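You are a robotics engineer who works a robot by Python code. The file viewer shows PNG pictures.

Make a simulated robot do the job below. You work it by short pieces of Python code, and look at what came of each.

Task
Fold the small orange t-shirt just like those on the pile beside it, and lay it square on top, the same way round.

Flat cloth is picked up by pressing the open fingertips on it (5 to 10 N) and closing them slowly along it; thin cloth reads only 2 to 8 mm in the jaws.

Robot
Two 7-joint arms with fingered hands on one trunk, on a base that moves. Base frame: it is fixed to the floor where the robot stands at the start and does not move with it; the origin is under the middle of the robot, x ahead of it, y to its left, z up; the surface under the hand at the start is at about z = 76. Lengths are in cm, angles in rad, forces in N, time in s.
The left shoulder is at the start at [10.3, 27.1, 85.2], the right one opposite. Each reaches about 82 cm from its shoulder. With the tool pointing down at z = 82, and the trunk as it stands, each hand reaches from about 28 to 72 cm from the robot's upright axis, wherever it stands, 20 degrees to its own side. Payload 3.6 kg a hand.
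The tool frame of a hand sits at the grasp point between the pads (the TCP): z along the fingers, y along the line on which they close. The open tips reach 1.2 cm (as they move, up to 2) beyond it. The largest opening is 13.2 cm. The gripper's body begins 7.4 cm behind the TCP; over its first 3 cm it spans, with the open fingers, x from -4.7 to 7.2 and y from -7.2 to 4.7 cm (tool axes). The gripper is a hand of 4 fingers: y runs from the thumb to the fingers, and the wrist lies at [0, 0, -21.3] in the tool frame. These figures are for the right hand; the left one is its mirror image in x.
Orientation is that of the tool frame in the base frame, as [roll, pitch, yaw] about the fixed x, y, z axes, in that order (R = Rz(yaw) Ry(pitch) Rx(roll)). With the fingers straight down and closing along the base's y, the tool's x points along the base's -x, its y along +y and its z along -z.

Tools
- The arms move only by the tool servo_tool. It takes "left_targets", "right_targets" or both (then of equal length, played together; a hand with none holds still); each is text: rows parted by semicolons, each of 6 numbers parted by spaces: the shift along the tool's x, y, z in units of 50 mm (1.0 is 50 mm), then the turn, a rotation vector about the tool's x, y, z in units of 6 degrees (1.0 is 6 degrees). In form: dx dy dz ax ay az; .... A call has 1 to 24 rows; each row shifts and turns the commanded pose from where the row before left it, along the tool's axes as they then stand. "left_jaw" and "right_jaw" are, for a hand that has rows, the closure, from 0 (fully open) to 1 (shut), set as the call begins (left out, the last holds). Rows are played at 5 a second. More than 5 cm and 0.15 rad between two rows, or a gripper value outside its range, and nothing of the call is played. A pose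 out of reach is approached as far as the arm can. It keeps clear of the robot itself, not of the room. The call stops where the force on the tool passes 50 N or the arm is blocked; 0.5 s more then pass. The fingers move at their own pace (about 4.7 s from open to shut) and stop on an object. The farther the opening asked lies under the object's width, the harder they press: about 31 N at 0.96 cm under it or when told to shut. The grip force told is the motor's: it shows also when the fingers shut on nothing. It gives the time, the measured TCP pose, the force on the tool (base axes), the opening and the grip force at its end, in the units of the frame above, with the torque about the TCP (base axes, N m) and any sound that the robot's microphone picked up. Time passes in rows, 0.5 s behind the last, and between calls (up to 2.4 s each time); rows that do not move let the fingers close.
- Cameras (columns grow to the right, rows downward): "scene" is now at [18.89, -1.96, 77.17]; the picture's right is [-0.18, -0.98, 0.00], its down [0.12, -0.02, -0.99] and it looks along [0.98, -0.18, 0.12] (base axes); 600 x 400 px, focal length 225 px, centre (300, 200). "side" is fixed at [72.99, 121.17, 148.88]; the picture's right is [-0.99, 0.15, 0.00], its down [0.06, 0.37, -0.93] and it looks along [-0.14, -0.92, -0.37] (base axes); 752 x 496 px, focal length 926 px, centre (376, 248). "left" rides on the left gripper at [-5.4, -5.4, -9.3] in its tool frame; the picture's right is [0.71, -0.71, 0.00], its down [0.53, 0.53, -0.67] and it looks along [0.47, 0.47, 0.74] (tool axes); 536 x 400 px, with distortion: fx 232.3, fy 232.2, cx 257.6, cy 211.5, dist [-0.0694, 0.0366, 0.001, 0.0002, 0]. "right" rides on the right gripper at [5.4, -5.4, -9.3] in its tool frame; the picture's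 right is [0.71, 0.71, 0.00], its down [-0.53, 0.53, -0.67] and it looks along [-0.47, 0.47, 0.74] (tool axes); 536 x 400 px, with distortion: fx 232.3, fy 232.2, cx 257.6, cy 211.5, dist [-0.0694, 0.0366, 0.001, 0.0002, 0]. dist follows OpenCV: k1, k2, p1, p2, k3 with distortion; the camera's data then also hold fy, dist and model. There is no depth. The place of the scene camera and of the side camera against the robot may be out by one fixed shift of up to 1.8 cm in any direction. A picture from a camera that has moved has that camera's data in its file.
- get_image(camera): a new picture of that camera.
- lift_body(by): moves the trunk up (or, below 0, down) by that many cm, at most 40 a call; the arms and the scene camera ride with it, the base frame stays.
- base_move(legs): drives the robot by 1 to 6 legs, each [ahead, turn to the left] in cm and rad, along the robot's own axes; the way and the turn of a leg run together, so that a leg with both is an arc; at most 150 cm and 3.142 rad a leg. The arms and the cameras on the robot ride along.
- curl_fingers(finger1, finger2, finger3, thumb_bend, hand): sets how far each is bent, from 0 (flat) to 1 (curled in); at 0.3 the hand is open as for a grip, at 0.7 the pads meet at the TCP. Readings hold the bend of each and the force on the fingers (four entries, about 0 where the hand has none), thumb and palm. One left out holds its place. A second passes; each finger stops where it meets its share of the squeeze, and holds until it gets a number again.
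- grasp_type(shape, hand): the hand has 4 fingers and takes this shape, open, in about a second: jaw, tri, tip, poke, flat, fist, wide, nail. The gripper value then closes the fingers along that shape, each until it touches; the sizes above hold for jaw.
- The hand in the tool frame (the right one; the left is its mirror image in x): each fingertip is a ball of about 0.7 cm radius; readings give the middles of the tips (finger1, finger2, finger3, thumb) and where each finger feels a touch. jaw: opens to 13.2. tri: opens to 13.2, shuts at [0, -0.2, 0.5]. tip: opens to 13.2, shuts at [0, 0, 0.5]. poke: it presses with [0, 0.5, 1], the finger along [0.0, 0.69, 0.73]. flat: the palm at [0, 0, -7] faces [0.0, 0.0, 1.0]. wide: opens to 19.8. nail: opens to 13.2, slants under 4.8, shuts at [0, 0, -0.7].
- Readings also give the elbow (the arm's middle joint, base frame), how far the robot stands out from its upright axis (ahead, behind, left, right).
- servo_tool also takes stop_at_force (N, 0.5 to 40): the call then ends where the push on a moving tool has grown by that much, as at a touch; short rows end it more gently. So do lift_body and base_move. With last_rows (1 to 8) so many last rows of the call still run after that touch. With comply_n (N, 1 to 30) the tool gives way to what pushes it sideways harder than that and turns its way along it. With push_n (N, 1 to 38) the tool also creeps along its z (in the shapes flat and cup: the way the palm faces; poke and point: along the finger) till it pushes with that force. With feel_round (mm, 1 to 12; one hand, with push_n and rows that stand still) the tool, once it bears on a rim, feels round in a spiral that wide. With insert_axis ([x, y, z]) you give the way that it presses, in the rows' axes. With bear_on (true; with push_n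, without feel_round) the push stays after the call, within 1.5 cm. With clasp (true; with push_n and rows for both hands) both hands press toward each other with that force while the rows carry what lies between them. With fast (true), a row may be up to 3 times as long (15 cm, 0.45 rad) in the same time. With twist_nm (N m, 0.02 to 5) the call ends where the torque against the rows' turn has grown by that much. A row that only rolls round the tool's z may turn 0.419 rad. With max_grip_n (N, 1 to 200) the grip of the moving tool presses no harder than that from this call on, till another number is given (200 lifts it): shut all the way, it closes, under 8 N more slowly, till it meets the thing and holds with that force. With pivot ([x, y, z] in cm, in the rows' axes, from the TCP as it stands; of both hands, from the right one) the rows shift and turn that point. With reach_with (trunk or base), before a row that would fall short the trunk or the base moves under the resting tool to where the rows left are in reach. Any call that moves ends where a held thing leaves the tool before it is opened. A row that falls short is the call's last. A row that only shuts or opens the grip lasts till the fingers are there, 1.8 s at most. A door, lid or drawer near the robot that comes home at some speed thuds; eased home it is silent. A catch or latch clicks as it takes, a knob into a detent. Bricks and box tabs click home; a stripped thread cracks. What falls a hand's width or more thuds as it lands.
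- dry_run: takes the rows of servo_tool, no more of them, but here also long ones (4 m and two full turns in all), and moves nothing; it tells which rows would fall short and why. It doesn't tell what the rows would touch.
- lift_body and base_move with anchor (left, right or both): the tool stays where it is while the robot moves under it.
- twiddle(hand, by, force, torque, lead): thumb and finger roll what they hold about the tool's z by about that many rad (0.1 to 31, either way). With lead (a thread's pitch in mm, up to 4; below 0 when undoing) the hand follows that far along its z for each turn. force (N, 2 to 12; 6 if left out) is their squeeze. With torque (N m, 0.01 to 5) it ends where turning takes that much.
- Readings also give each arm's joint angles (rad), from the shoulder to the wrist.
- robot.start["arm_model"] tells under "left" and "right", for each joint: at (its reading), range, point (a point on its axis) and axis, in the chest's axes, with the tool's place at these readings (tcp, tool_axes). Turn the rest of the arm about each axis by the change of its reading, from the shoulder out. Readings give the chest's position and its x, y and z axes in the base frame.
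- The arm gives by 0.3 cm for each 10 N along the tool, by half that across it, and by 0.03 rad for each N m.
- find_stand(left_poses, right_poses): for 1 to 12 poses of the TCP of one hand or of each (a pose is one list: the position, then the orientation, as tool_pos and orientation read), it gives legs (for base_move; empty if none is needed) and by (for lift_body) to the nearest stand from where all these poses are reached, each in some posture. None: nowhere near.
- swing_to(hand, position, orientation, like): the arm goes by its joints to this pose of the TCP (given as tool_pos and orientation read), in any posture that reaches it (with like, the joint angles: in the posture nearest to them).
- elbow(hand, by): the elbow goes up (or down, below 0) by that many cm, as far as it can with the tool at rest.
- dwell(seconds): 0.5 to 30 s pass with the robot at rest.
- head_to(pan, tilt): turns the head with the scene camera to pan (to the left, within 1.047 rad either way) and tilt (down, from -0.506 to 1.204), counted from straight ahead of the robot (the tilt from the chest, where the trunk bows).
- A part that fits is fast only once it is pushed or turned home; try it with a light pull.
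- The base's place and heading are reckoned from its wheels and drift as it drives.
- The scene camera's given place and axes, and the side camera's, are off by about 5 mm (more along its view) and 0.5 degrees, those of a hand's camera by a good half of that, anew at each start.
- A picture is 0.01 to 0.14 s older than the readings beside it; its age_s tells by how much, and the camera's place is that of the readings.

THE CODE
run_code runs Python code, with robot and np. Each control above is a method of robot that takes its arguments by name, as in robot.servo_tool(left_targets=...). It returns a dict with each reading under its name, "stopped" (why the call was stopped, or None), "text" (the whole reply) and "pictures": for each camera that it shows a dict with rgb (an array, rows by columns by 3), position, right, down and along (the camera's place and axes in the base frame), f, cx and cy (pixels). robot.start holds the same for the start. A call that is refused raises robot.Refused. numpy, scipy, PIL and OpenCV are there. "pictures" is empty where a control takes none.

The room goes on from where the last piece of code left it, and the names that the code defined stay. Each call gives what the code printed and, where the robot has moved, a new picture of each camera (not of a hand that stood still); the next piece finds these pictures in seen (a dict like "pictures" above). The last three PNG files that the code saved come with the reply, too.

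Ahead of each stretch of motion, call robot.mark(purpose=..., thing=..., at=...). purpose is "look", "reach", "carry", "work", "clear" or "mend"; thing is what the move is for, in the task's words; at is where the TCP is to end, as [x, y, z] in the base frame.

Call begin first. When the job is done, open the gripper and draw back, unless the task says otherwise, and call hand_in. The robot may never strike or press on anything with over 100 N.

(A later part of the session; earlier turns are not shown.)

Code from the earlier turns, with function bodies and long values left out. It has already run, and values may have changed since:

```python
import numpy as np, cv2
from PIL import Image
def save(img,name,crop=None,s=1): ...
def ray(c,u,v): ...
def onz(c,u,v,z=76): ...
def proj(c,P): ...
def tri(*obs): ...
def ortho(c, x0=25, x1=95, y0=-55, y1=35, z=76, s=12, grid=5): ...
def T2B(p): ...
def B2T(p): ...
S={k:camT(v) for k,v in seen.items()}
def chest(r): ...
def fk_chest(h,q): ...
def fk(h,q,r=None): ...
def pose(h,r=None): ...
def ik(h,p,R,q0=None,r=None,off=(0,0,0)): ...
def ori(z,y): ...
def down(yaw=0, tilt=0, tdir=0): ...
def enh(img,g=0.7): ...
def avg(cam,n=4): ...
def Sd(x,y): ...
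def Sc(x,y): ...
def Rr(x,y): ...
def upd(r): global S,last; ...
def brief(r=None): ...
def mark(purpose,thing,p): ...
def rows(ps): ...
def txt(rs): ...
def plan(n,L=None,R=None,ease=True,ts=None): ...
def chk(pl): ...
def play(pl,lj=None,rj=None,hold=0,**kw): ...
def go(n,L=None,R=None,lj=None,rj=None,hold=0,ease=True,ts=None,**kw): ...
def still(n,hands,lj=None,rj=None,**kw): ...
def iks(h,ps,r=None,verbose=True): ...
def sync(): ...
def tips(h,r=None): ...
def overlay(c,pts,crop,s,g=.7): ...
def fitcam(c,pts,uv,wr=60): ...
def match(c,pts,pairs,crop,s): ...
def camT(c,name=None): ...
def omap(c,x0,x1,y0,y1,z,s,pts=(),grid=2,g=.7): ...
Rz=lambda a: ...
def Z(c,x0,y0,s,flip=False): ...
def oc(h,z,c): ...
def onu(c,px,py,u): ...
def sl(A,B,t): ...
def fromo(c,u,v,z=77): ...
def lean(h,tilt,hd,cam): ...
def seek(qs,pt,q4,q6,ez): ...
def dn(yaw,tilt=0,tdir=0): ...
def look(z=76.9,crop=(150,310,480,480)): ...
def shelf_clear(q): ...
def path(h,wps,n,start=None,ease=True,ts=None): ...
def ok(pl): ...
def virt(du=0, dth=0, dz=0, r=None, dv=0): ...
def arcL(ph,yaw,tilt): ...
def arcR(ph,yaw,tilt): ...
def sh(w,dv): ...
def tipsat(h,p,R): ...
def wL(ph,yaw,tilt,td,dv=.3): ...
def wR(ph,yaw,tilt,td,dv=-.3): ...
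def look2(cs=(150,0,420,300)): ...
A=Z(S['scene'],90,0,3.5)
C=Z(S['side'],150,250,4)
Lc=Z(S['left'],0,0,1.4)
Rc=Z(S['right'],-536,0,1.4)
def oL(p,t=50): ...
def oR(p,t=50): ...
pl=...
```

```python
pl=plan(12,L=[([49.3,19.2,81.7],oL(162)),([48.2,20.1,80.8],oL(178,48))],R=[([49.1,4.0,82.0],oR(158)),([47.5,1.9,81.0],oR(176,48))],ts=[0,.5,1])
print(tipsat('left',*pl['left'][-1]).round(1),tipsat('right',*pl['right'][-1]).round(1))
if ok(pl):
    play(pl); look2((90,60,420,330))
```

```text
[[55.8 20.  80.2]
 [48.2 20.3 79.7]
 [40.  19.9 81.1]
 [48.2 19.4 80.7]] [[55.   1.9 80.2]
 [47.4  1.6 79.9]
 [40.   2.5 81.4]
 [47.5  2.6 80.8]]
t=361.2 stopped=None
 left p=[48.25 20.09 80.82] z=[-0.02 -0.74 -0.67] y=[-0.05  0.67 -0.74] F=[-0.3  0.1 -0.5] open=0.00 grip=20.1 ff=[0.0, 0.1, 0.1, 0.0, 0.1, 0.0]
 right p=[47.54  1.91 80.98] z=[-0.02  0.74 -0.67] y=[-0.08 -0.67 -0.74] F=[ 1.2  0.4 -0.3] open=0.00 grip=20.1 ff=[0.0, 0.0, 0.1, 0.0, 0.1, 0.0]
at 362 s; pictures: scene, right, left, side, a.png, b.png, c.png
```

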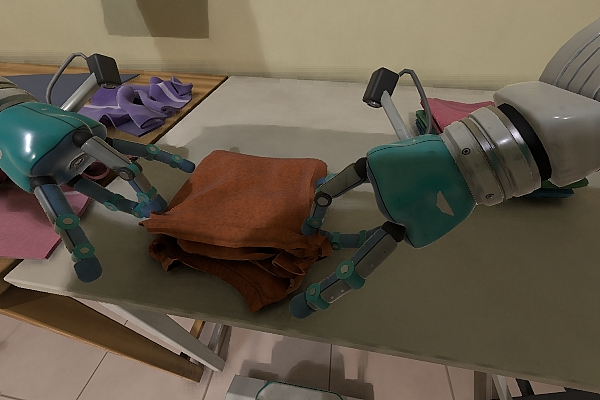

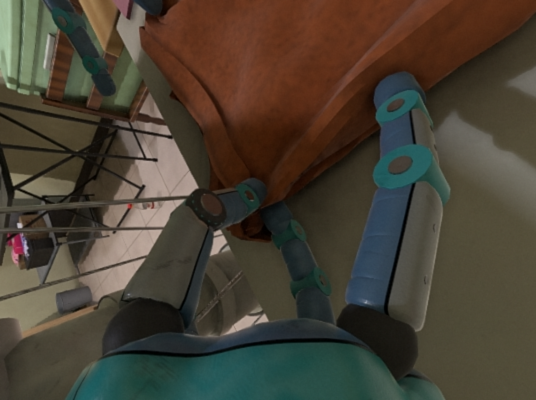

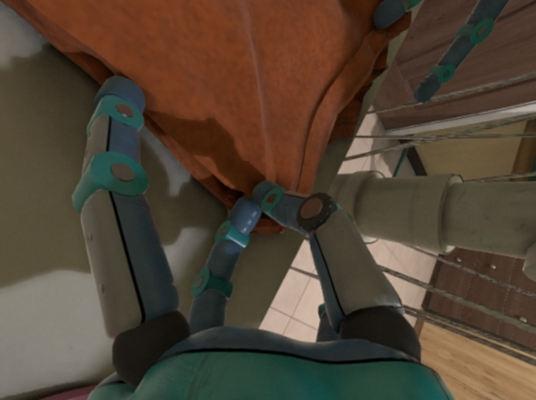

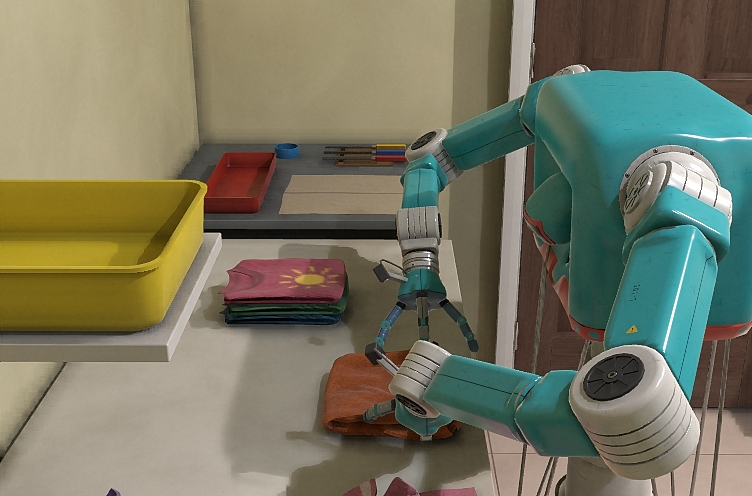

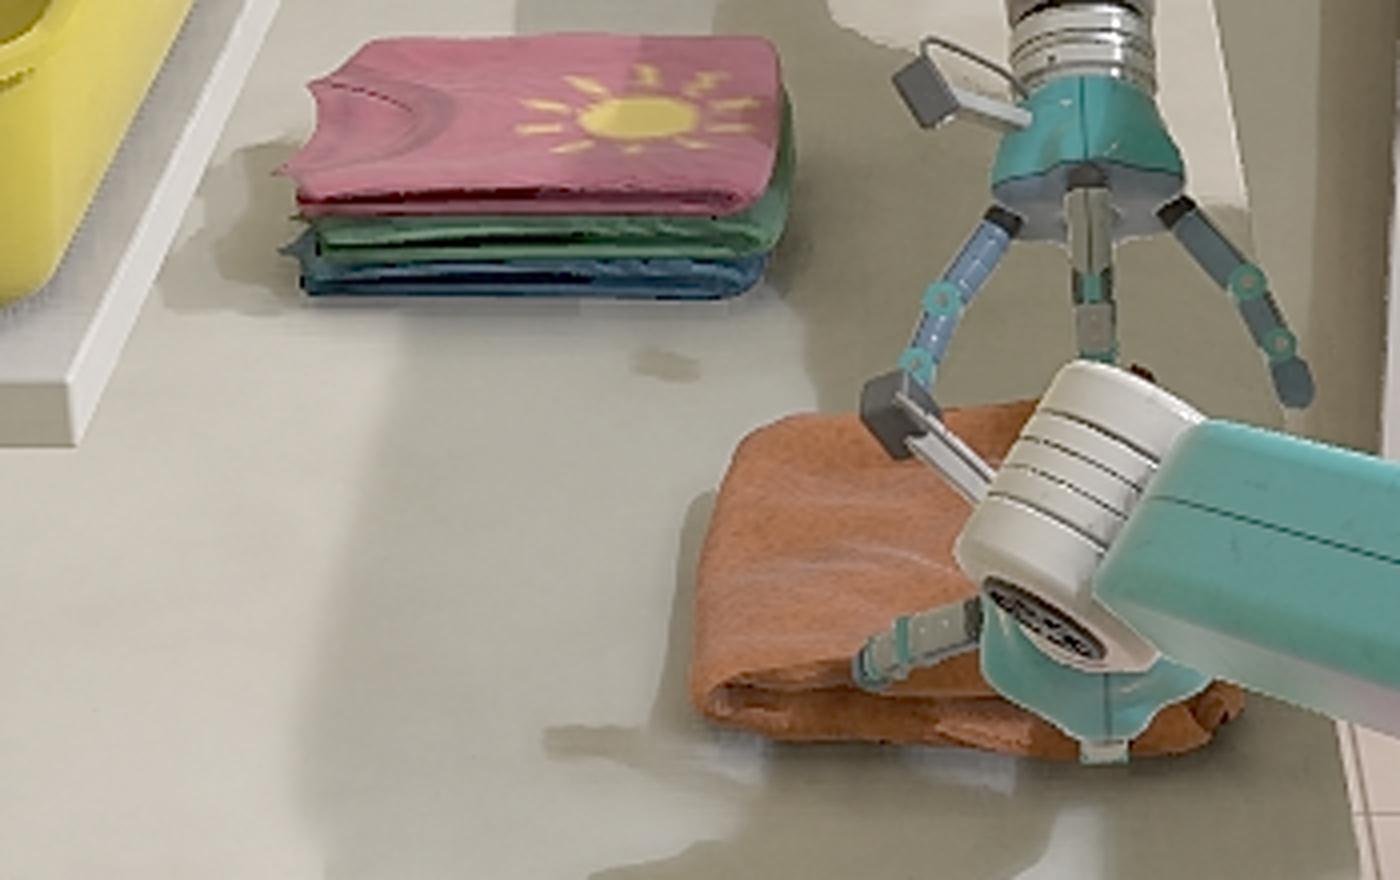

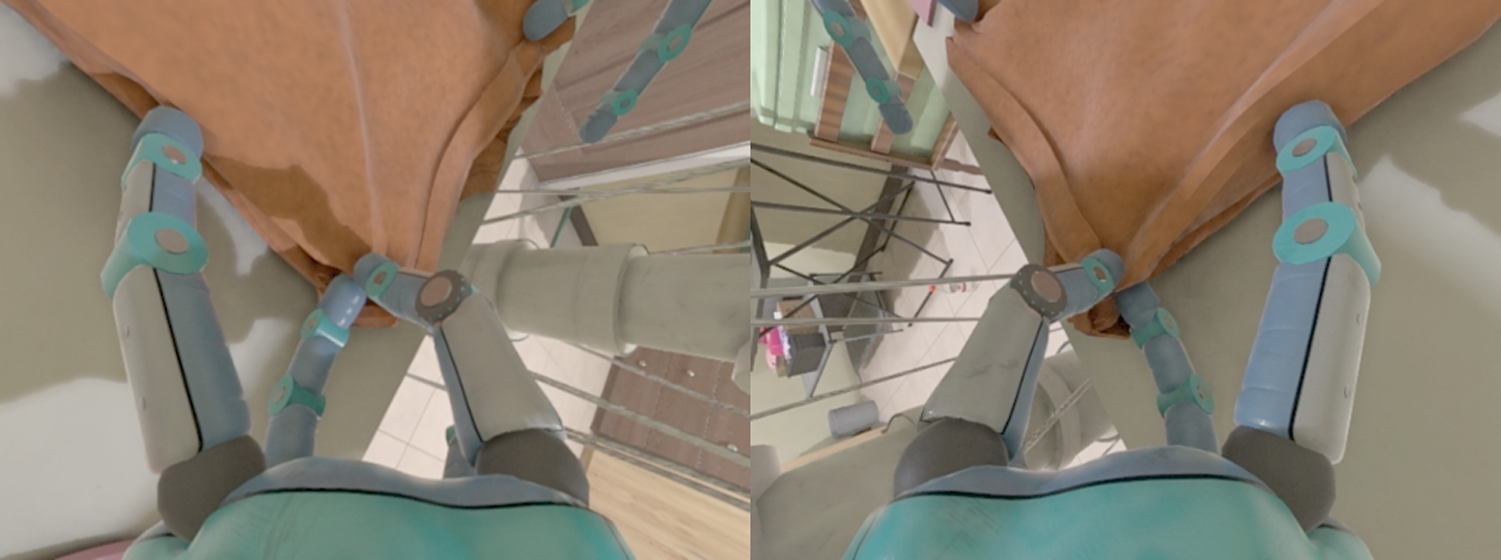

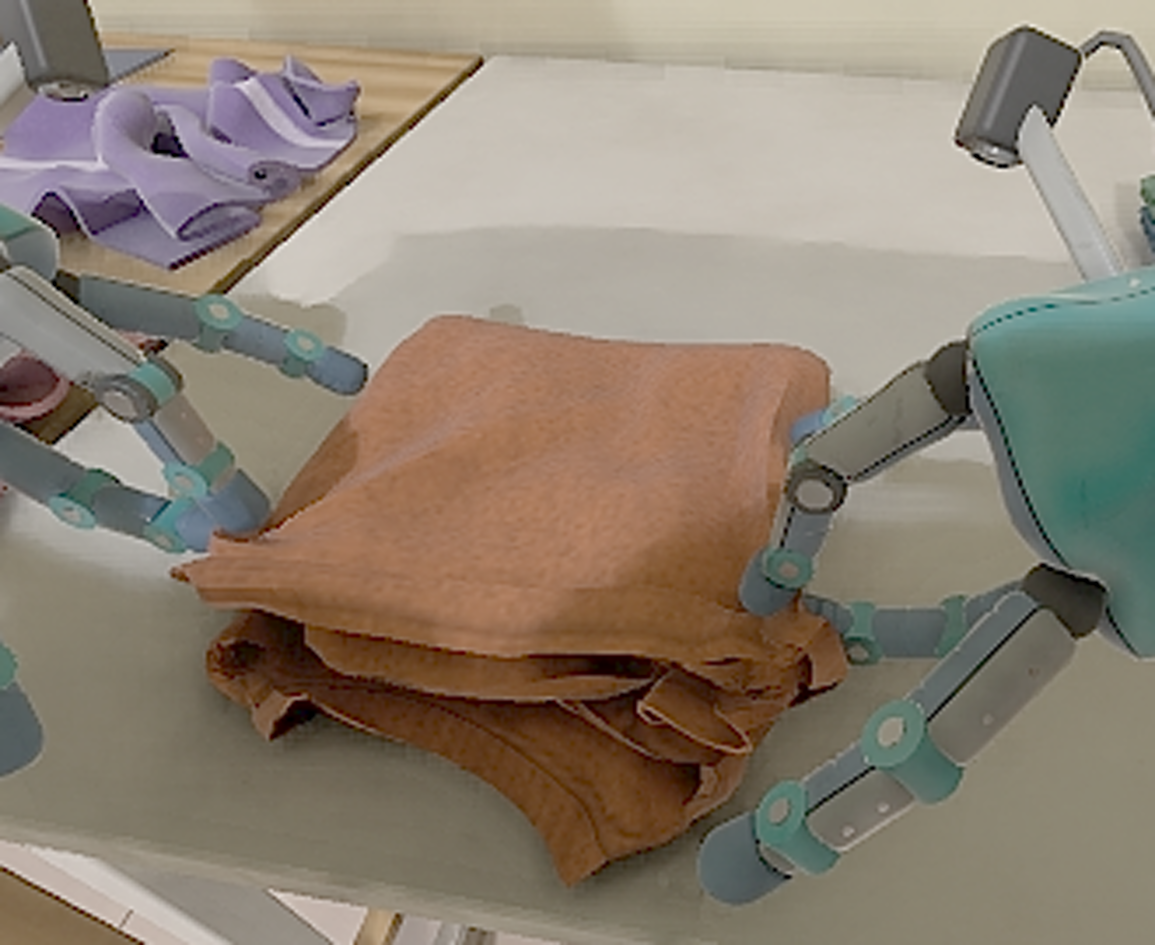

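```python
A=Z(S['scene'],90,60,3.5);C=Z(S['side'],150,250,4)
print('pile: hem end',onz(*C(298,208),80.2),'shoulder',onz(*C(298,190),81.2),'fold L',onz(*C(765,195),80.8),'fold R',onz(*C(778,50),81),'tipL',onz(*C(273,172),81.2),'tipR',onz(*C(303,84),81.2),'shR',onz(*C(375,42),81.2),'sun',onz(*C(638,117),81.3))
print('blue',onz(*C(302,294),76.3),onz(*C(760,280),76.9))
print('fold L',onz(*C(691,690),78.2),'fold mid',onz(*C(705,540),78.2),'foldR',onz(*C(740,445),78.8))
for nm,a,z in [('tipR',(572,885),76.5),('tipL',(272,738),77),('shL',(208,660),77.5),('shR',(720,800),77.3),('backhem',(520,700),78.3),('fronthem',(480,655),79.5),('neck',(450,760),76.5)]:
    print(nm,onz(*A(*a),z).round(1))
Image.fromarray(omap(S['scene'],36,70,-5,29,78,28,grid=2,g=.5)).save('a.png')
Image.fromarray(omap(S['side'],56,90,-38,-4,81.2,28,grid=2,g=.6)).save('b.png')
```

```text
pile: hem end [ 81.79845763 -17.52950701  80.2       ] shoulder [ 81.68744541 -17.27706305  81.2       ] fold L [ 60.8569094  -17.32363037  80.8       ] fold R [ 60.92808905 -33.78254388  81.        ] tipL [ 83.13343791 -19.24498433  81.2       ] tipR [ 83.40017116 -29.42071118  81.2       ] shR [ 80.70144743 -34.64843323  81.2       ] sun [ 67.08339331 -24.99570028  81.3       ]
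blue [ 81.76968542 -16.76216835  76.3       ] [ 61.14776232 -16.70170595  76.9       ]
fold L [61.98431921 19.23730275 78.2       ] fold mid [62.10158552  8.63501688 78.2       ] foldR [61.06209397  2.17693375 78.8       ]
tipR [39.7  6.6 76.5]
tipL [42.2 16.4 77. ]
shL [44.  19.4 77.5]
shR [42.2  3.1 77.3]
backhem [43.8  9.2 78.3]
fronthem [44.4 10.3 79.5]
neck [42.5 11.2 76.5]
at 362 s; pictures: a.png, b.png
```

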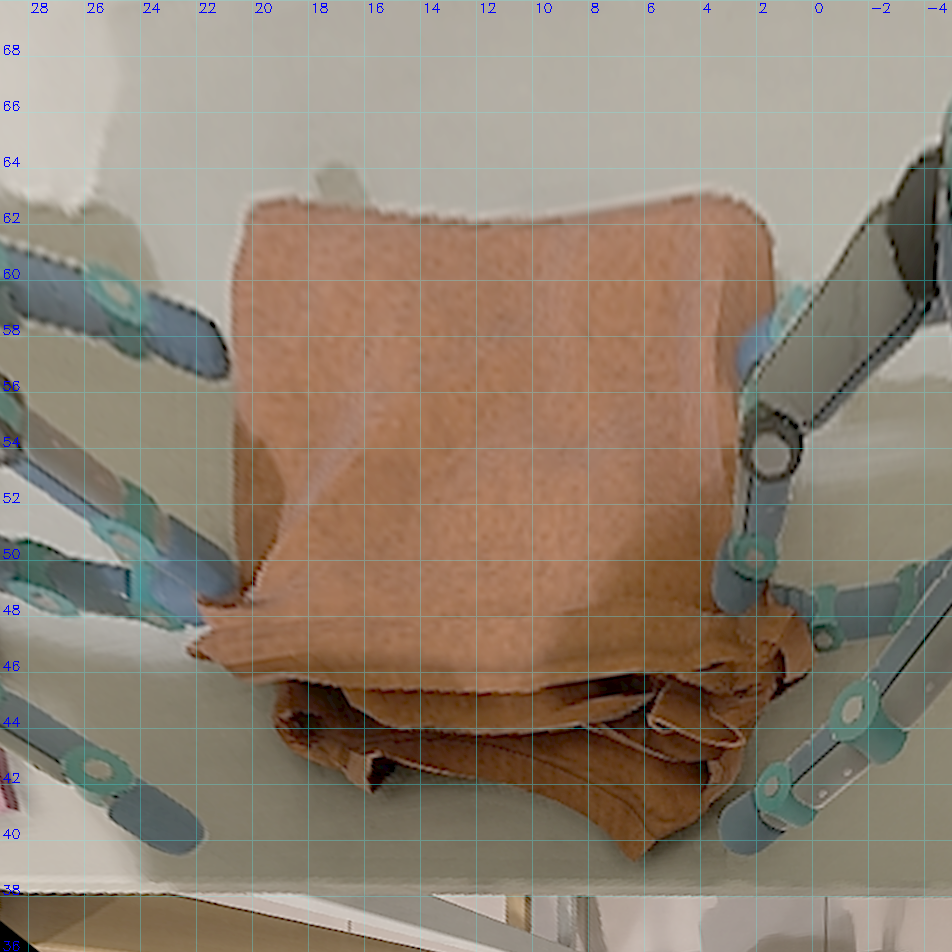

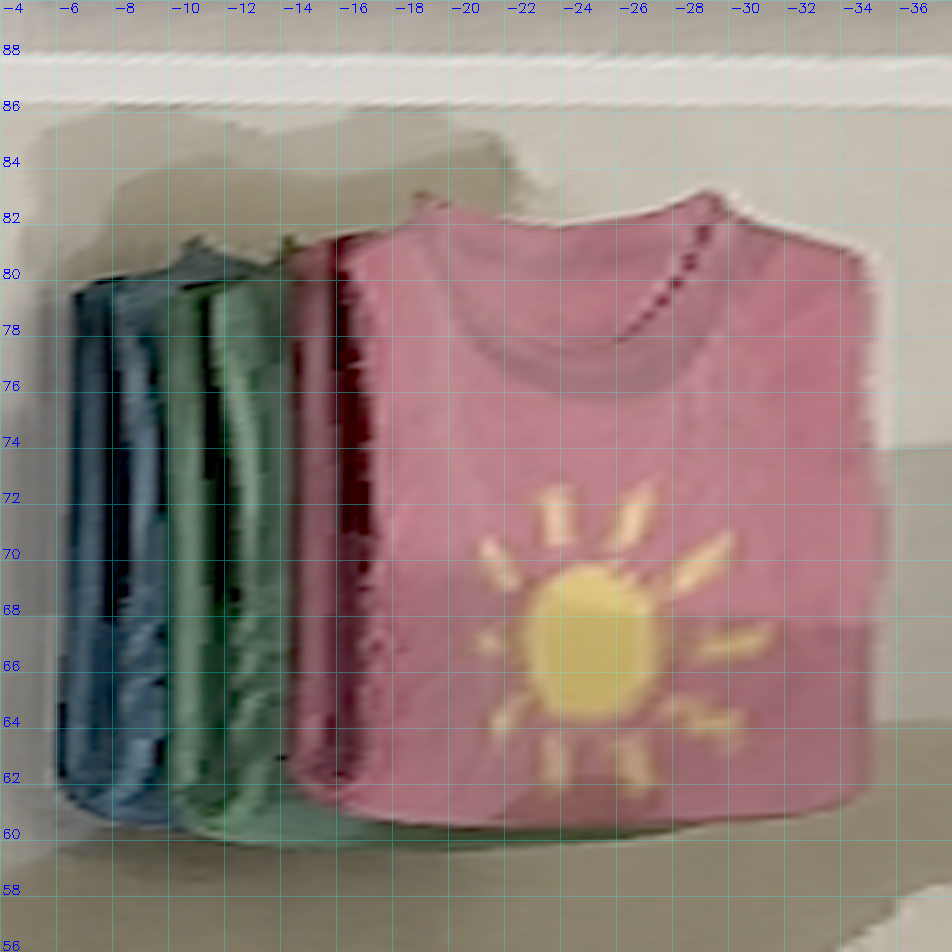

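```python
pl=plan(5,L=[([49.5,19.5,80.1],oL(180,45))],R=[([48.5,2.7,80.5],oR(180,45))])
if ok(pl):
    play(pl)
    mark('clear','hem of the orange t-shirt',[50,-3,83])
    pl=plan(11,L=[([49.5,19.6,80.4],oL(180,45)),([49.7,22.8,81.0],oL(180,42)),([52,24.5,84.5],oL(165,30))],R=[([48.5,2.6,80.9],oR(180,45)),([48.9,-0.7,81.5],oR(180,42)),([51,-2.5,85],oR(165,30))],ts=[0,.3,.62,1])
    if ok(pl):
        play(pl,lj=.8,rj=.8); look2((90,60,420,330))
        Image.fromarray(omap(S['scene'],36,70,-5,29,78,28,grid=2,g=.5)).save('b.png')
```

```text
t=366.3 stopped=None
 left p=[49.52 19.48 80.07] z=[-0.02 -0.71 -0.7 ] y=[-0.01  0.7  -0.71] F=[-0.9  0.1 -0.2] open=0.00 grip=19.7 ff=[0.1, 0.0, 0.0, 0.0, 0.1, 0.0]
 right p=[48.49  2.75 80.49] z=[-0.02  0.71 -0.71] y=[-0.01 -0.71 -0.71] F=[0.5 0.2 0.1] open=0.00 grip=20.0 ff=[0.0, 0.0, 0.0, 0.1, 0.1, 0.0]
t=369.7 stopped=None
 left p=[52.   24.44 84.53] z=[-0.02 -0.5  -0.87] y=[-0.26  0.84 -0.48] F=[-0.6  0.  -0.3] open=2.64 grip=0.0 ff=[0.1, 0.0, 0.0, 0.0, 0.0, 0.0]
 right p=[51.04 -2.49 85.  ] z=[-0.02  0.5  -0.87] y=[-0.26 -0.84 -0.47] F=[ 0.5  0.1 -0.2] open=2.62 grip=0.0 ff=[0.0, 0.0, 0.0, 0.0, 0.0, 0.0]
at 370 s; pictures: scene, right, left, side, a.png, c.png, b.png
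```

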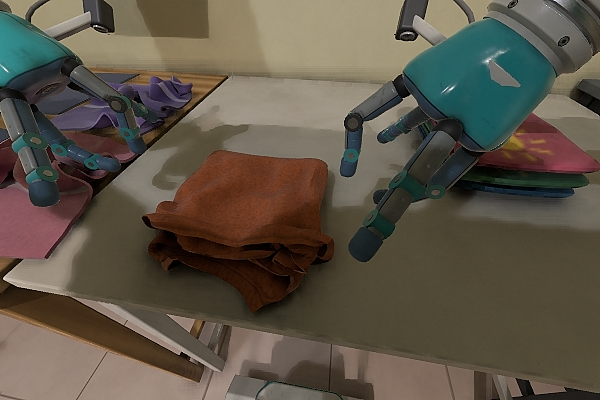

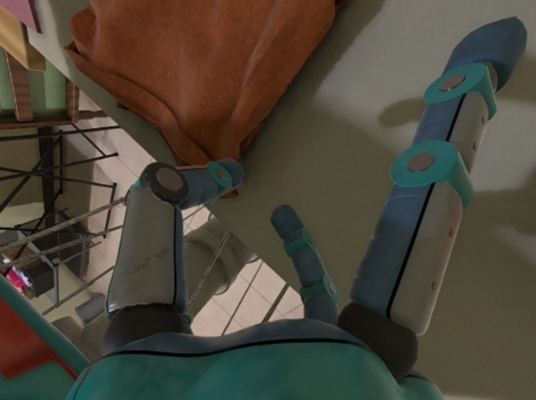

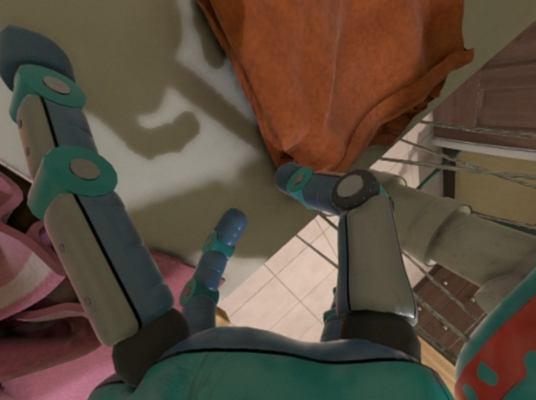

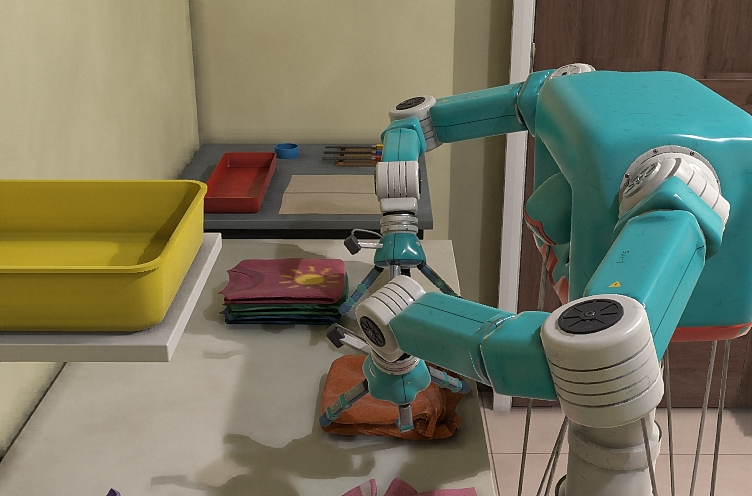

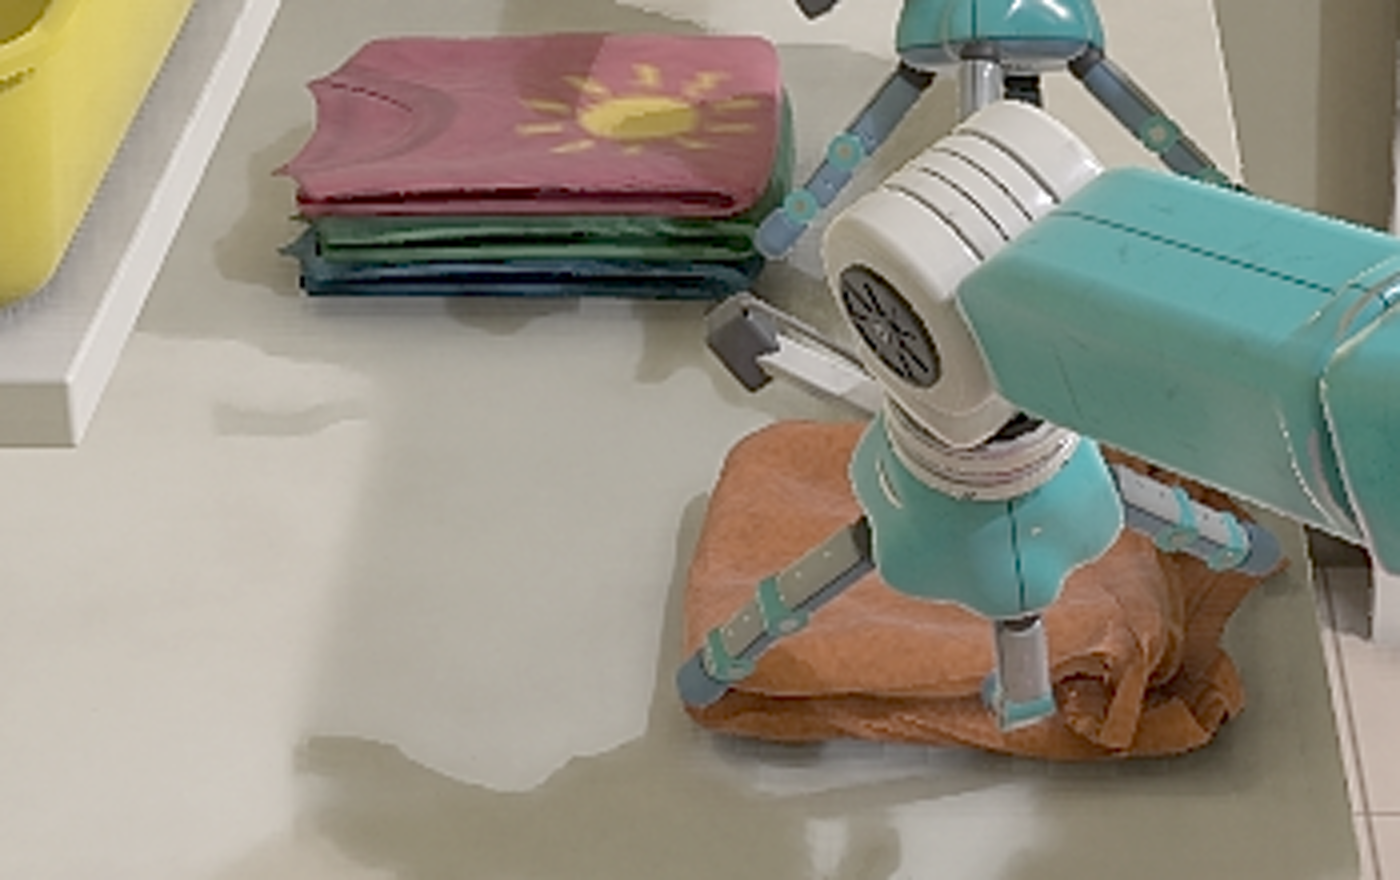

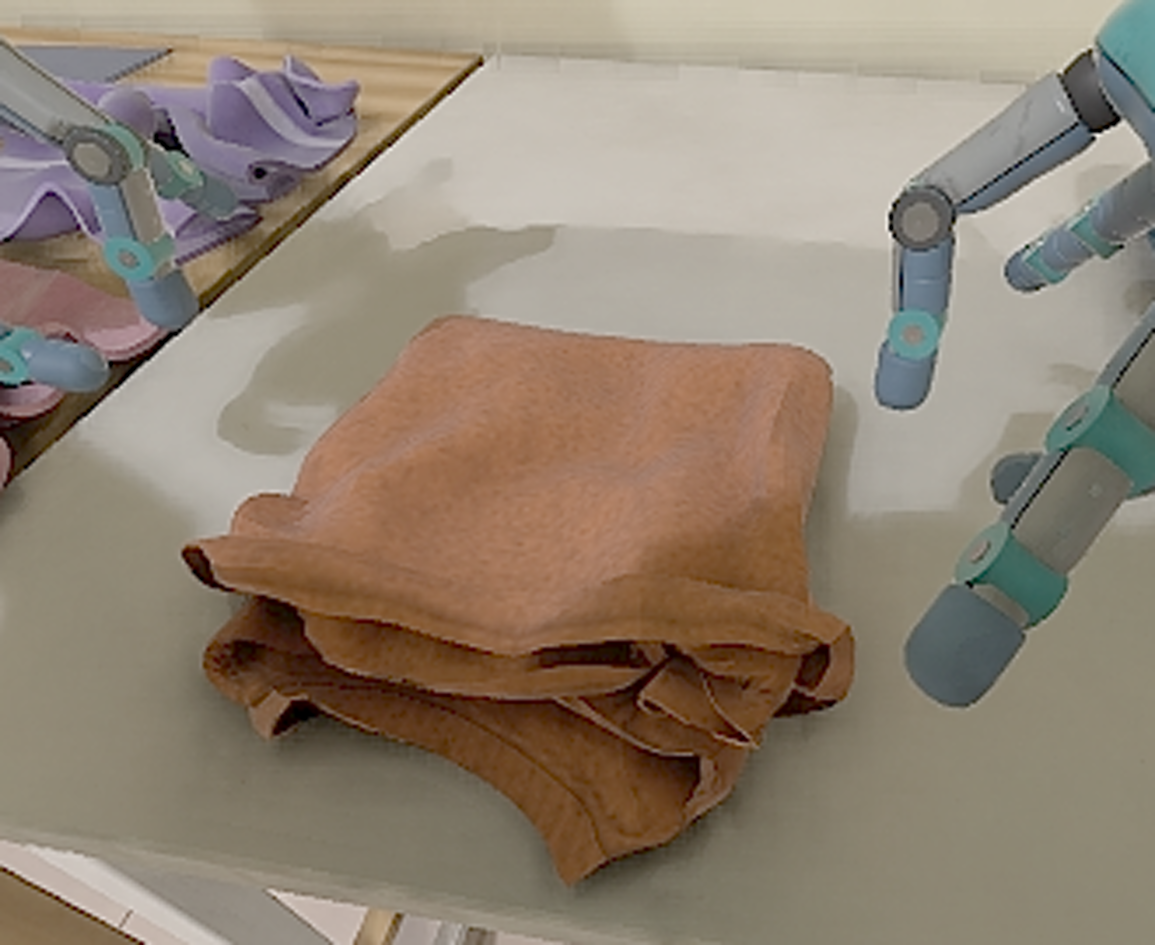

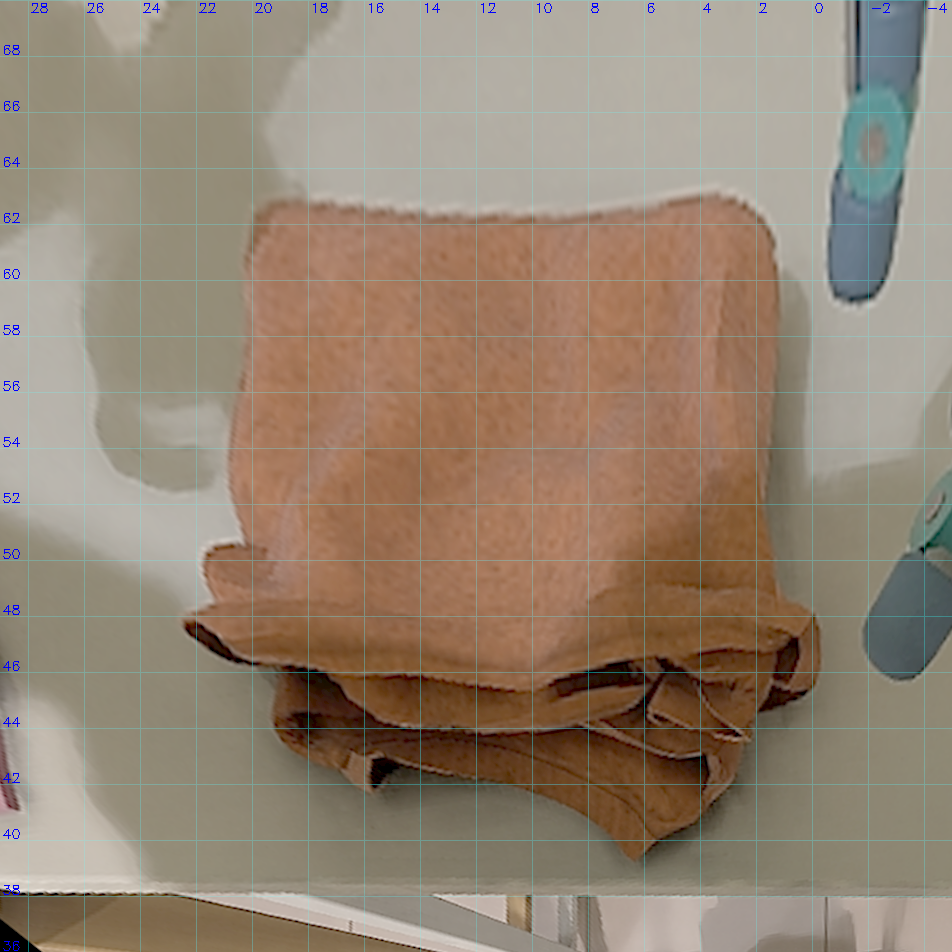

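```python
S['scene']=avg('scene',6);S['side']=avg('side',4);S['right']=avg('right',4);S['left']=avg('left',4)
save(enh(S['scene']['rgb'],.45),'a.png',(130,185,345,320),6)
save(enh(S['right']['rgb'],.45),'b.png',(50,0,350,220),4)
save(enh(S['left']['rgb'],.45),'c.png',(190,0,490,220),4)
```

```text
at 370 s; pictures: a.png, b.png, c.png
```

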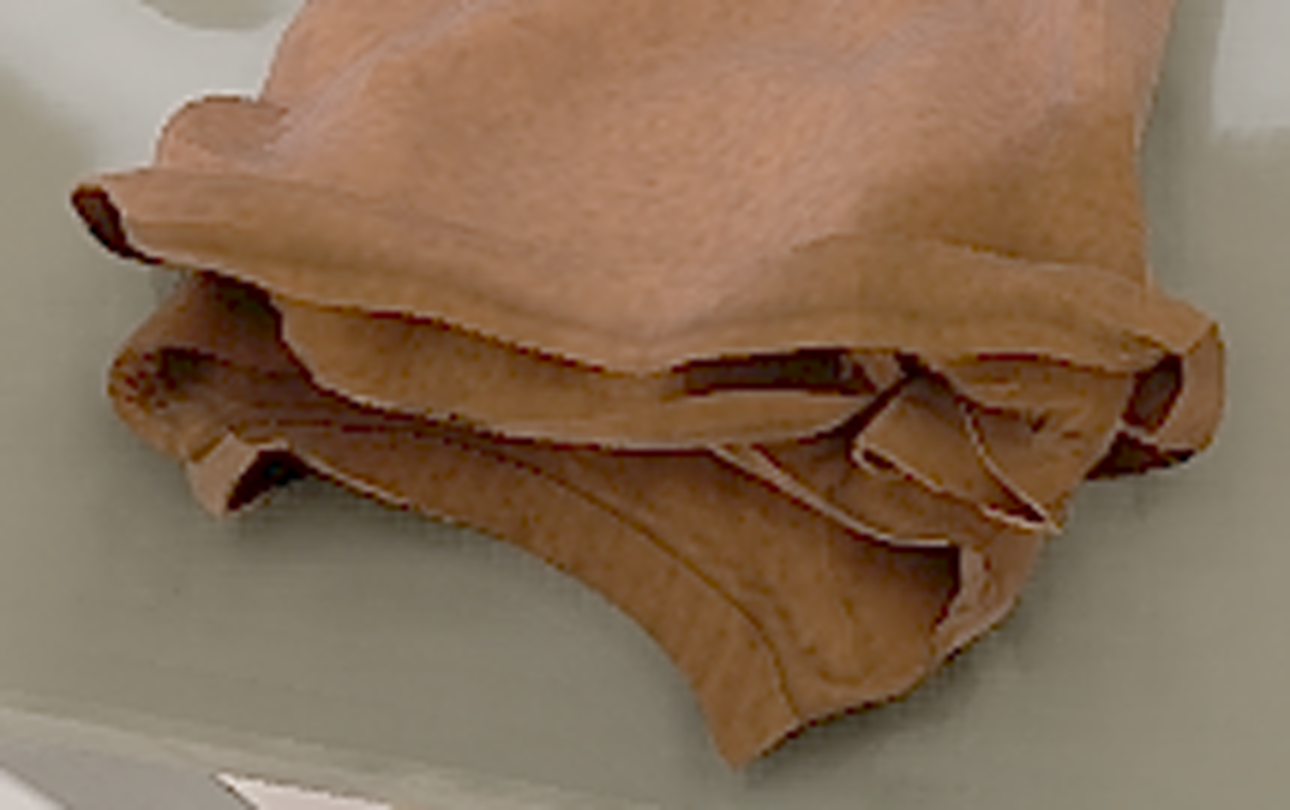

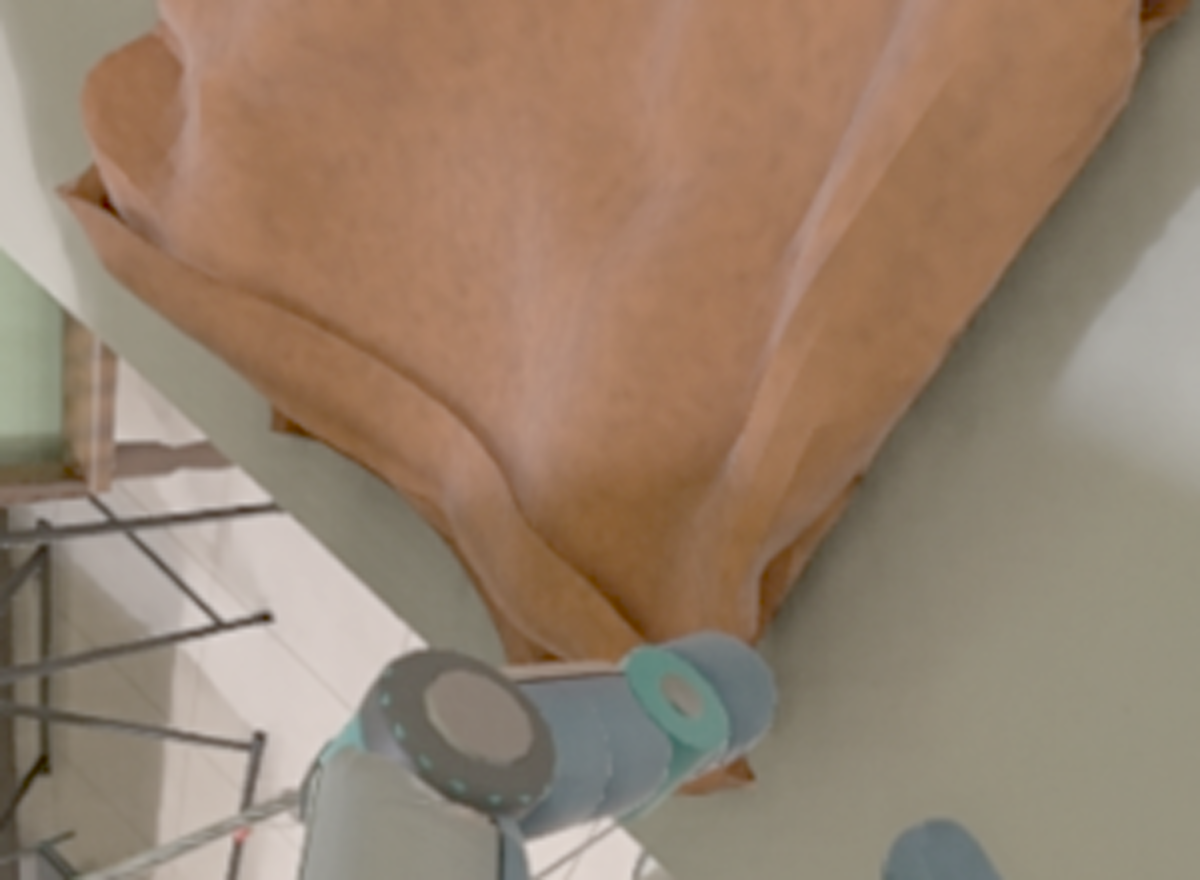

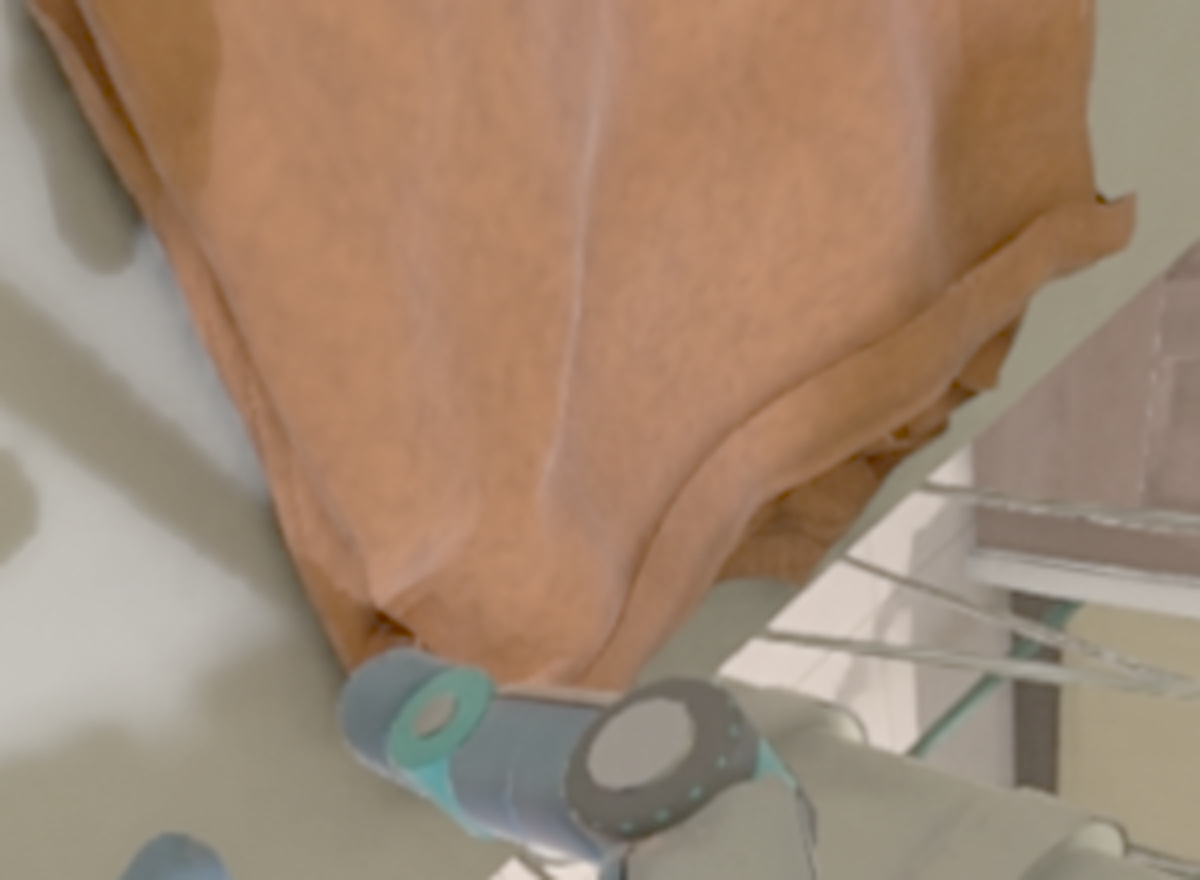

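```python
A=Z(S['scene'],130,185,6);Rr=Z(S['right'],50,0,4);Ll=Z(S['left'],190,0,4);C=Z(S['side'],150,250,4)
print('left ear',tri(A(75,195),Rr(58,190)),tri(A(75,195),C(1128,748)))
print('left bump',tri(A(185,110),Rr(88,90)))
print('right ear',tri(A(1215,325),Ll(1135,195)))
print('band mid near',tri(A(640,372),Rr(440,500),Ll(765,500)))
print('band free edge mid',tri(Rr(470,420),Ll(740,425)))
print('right flap tip',tri(A(1055,528),Ll(997,385)))
print('right tip',tri(A(738,768),C(1288,563)))
for z in (78,79,80,81):
    p=onz(*A(900,235),z); print('edge R',p.round(1),((proj(S['left'],p)[0]-[190,0]+.5)*4).round(),((proj(S['right'],p)[0]-[50,0]+.5)*4).round())
for z in (78,79,80,81):
    p=onz(*A(250,178),z); print('edge L',p.round(1),((proj(S['left'],p)[0]-[190,0]+.5)*4).round(),((proj(S['right'],p)[0]-[50,0]+.5)*4).round())
A2=Z(S['scene'],90,60,3.5)
print('fold L corner',tri(A2(445,317),C(690,640)),'fold R corner',tri(A2(810,350),C(750,432)))
```

```text
left ear (array([46.38, 20.69, 79.92]), [0.2, 0.2]) (array([47.  , 22.34, 77.99]), [0.5, 0.5])
left bump (array([48.75, 20.08, 79.73]), [0.13, 0.13])
right ear (array([4.624e+01, 6.000e-02, 8.058e+01]), [0.09, 0.09])
band mid near (array([45.42,  9.91, 78.51]), [0.29, 0.42, 0.31])
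band free edge mid (array([47.7 ,  9.99, 78.59]), [0.31, 0.31])
right flap tip (array([43.15,  2.17, 79.1 ]), [0.12, 0.12])
right tip (array([39.7 ,  6.78, 76.04]), [0.15, 0.15])
edge R [49.2  6.1 78. ] [815. 250.] [630. 479.]
edge R [48.4  5.9 79. ] [869. 274.] [594. 522.]
edge R [47.6  5.6 80. ] [924. 298.] [556. 567.]
edge R [46.8  5.4 81. ] [981. 323.] [518. 614.]
edge L [48.5 19.2 78. ] [405. 640.] [208. 153.]
edge L [47.8 18.4 79. ] [476. 651.] [187. 203.]
edge L [47.  17.5 80. ] [548. 663.] [166. 254.]
edge L [46.3 16.6 81. ] [623. 676.] [144. 308.]
fold L corner (array([61.64, 18.5 , 79.31]), [0.58, 0.58]) fold R corner (array([60.64,  2.34, 79.48]), [0.01, 0.01])
at 370 s; pictures: none, as the robot has not moved
```

```python
pL=path('left',[([59,21,85.5],dn(50,18,-120)),([61,13,84],dn(85,24,175)),([60.3,10.7,81.5],dn(90,25,180))],18,ts=[0,.4,.78,1])
pR=path('right',[([49.5,0.5,86],dn(135,20,70)),([50,8,84.5],dn(98,10,20)),([51,10.7,82],dn(90,8,0))],18,ts=[0,.4,.78,1])
pl={'left':pL,'right':pR}; print(ok(pl))
qs,es=iks('left',pL); print([float(shelf_clear(q)) for q in qs])
# the whole stroke, thinned out, as a dry run
pL2=pL[::2]+path('left',[([60.3,10.7,77.7],None)],3,start=pL[-1])[1:]; pL2+= [pL2[-1]]*8
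pR2=pR[::2]+path('right',[([51,10.7,78.4],None)],3,start=pR[-1])[1:]; pR2+=path('right',[([42,10.7,78.4],dn(90,0,0))],8,start=pR2[-1])[1:]
chk({'left':pL2,'right':pR2})
```

```text
True
left max err 0.00 q end [ 1.32  0.43 -1.32  1.15 -1.39  1.64  0.95]
[19.9, 18.9, 17.7, 16.4, 15.1, 13.8, 12.8, 12.2, 12.3, 12.7, 13.2, 13.8, 14.6, 15.4, 15.9, 16.3, 16.7, 17.0, 17.2]
left n 20 max step cm 3.36 rad 0.284
right n 20 max step cm 3.12 rad 0.248
every row is in reach
left fingertips at the last pose, as now bent (base frame): [[63.2, 10.4, 78.5], [59.3, 1.3, 78.1], [60.1, -8.1, 78.2], [62.8, 0.8, 76.4]]
right fingertips at the last pose, as now bent (base frame): [[41.7, -5.6, 79.3], [41.3, 4.2, 77.9], [44.7, 13.4, 79.4], [45.2, 3.6, 78.0]]
at 370 s; pictures: scene, side
```

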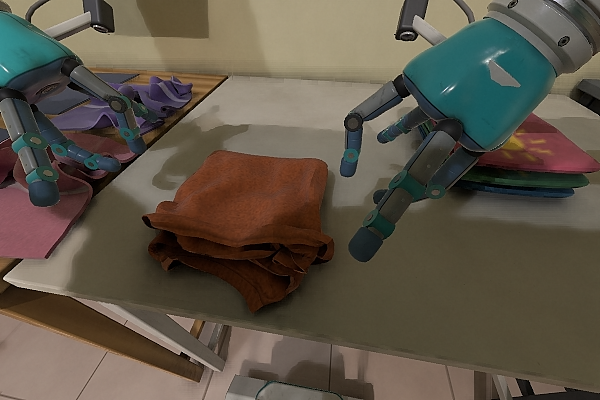

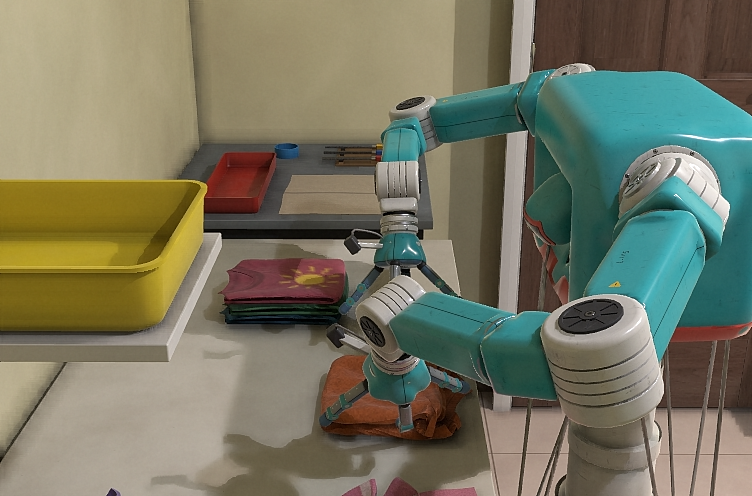

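```python
pL=path('left',[([59,21,85.5],dn(50,18,-120)),([60.8,13,84],dn(85,24,175)),([59.8,10.7,81.5],dn(90,25,180)),([59.7,10.7,77.9],dn(90,25,180))],23,ts=[0,.32,.62,.8,1])
pR=path('right',[([49.5,0.5,86],dn(135,20,70)),([50,8,84.5],dn(98,10,20)),([50.8,10.7,82],dn(90,8,0)),([50.8,10.7,78.7],dn(90,8,0))],23,ts=[0,.32,.62,.8,1])
pl={'left':pL,'right':pR}
if ok(pl):
    mark('reach','hem of the orange t-shirt',[50.8,10.7,78.7])
    play(pl,lj=1,rj=1,max_grip_n=10)
    print(tips('left').round(1),tips('right').round(1))
    look2((90,60,420,330))
```

```text
t=374.8 stopped=None
 left p=[59.75 10.64 77.9 ] z=[-0.42 -0.   -0.91] y=[-0.91 -0.    0.42] F=[-0.6  0.4  1.1] open=0.00 grip=10.2 ff=[0.0, 0.0, 0.1, 0.0, 0.1, 0.0]
 right p=[50.8  10.75 78.76] z=[ 0.14  0.01 -0.99] y=[-0.99 -0.   -0.14] F=[0.9 0.1 0.3] open=0.00 grip=10.2 ff=[0.0, 0.0, 0.0, 0.0, 0.0, 0.0]
[[59.6 18.5 77.6]
 [59.3 10.7 77.7]
 [59.7  2.2 77.8]
 [59.9 10.6 77.2]] [[50.9  3.1 78.4]
 [50.6 10.7 78.2]
 [50.8 18.7 78.6]
 [51.3 10.8 78.3]]
at 376 s; pictures: scene, right, left, side, a.png, b.png, c.png
```

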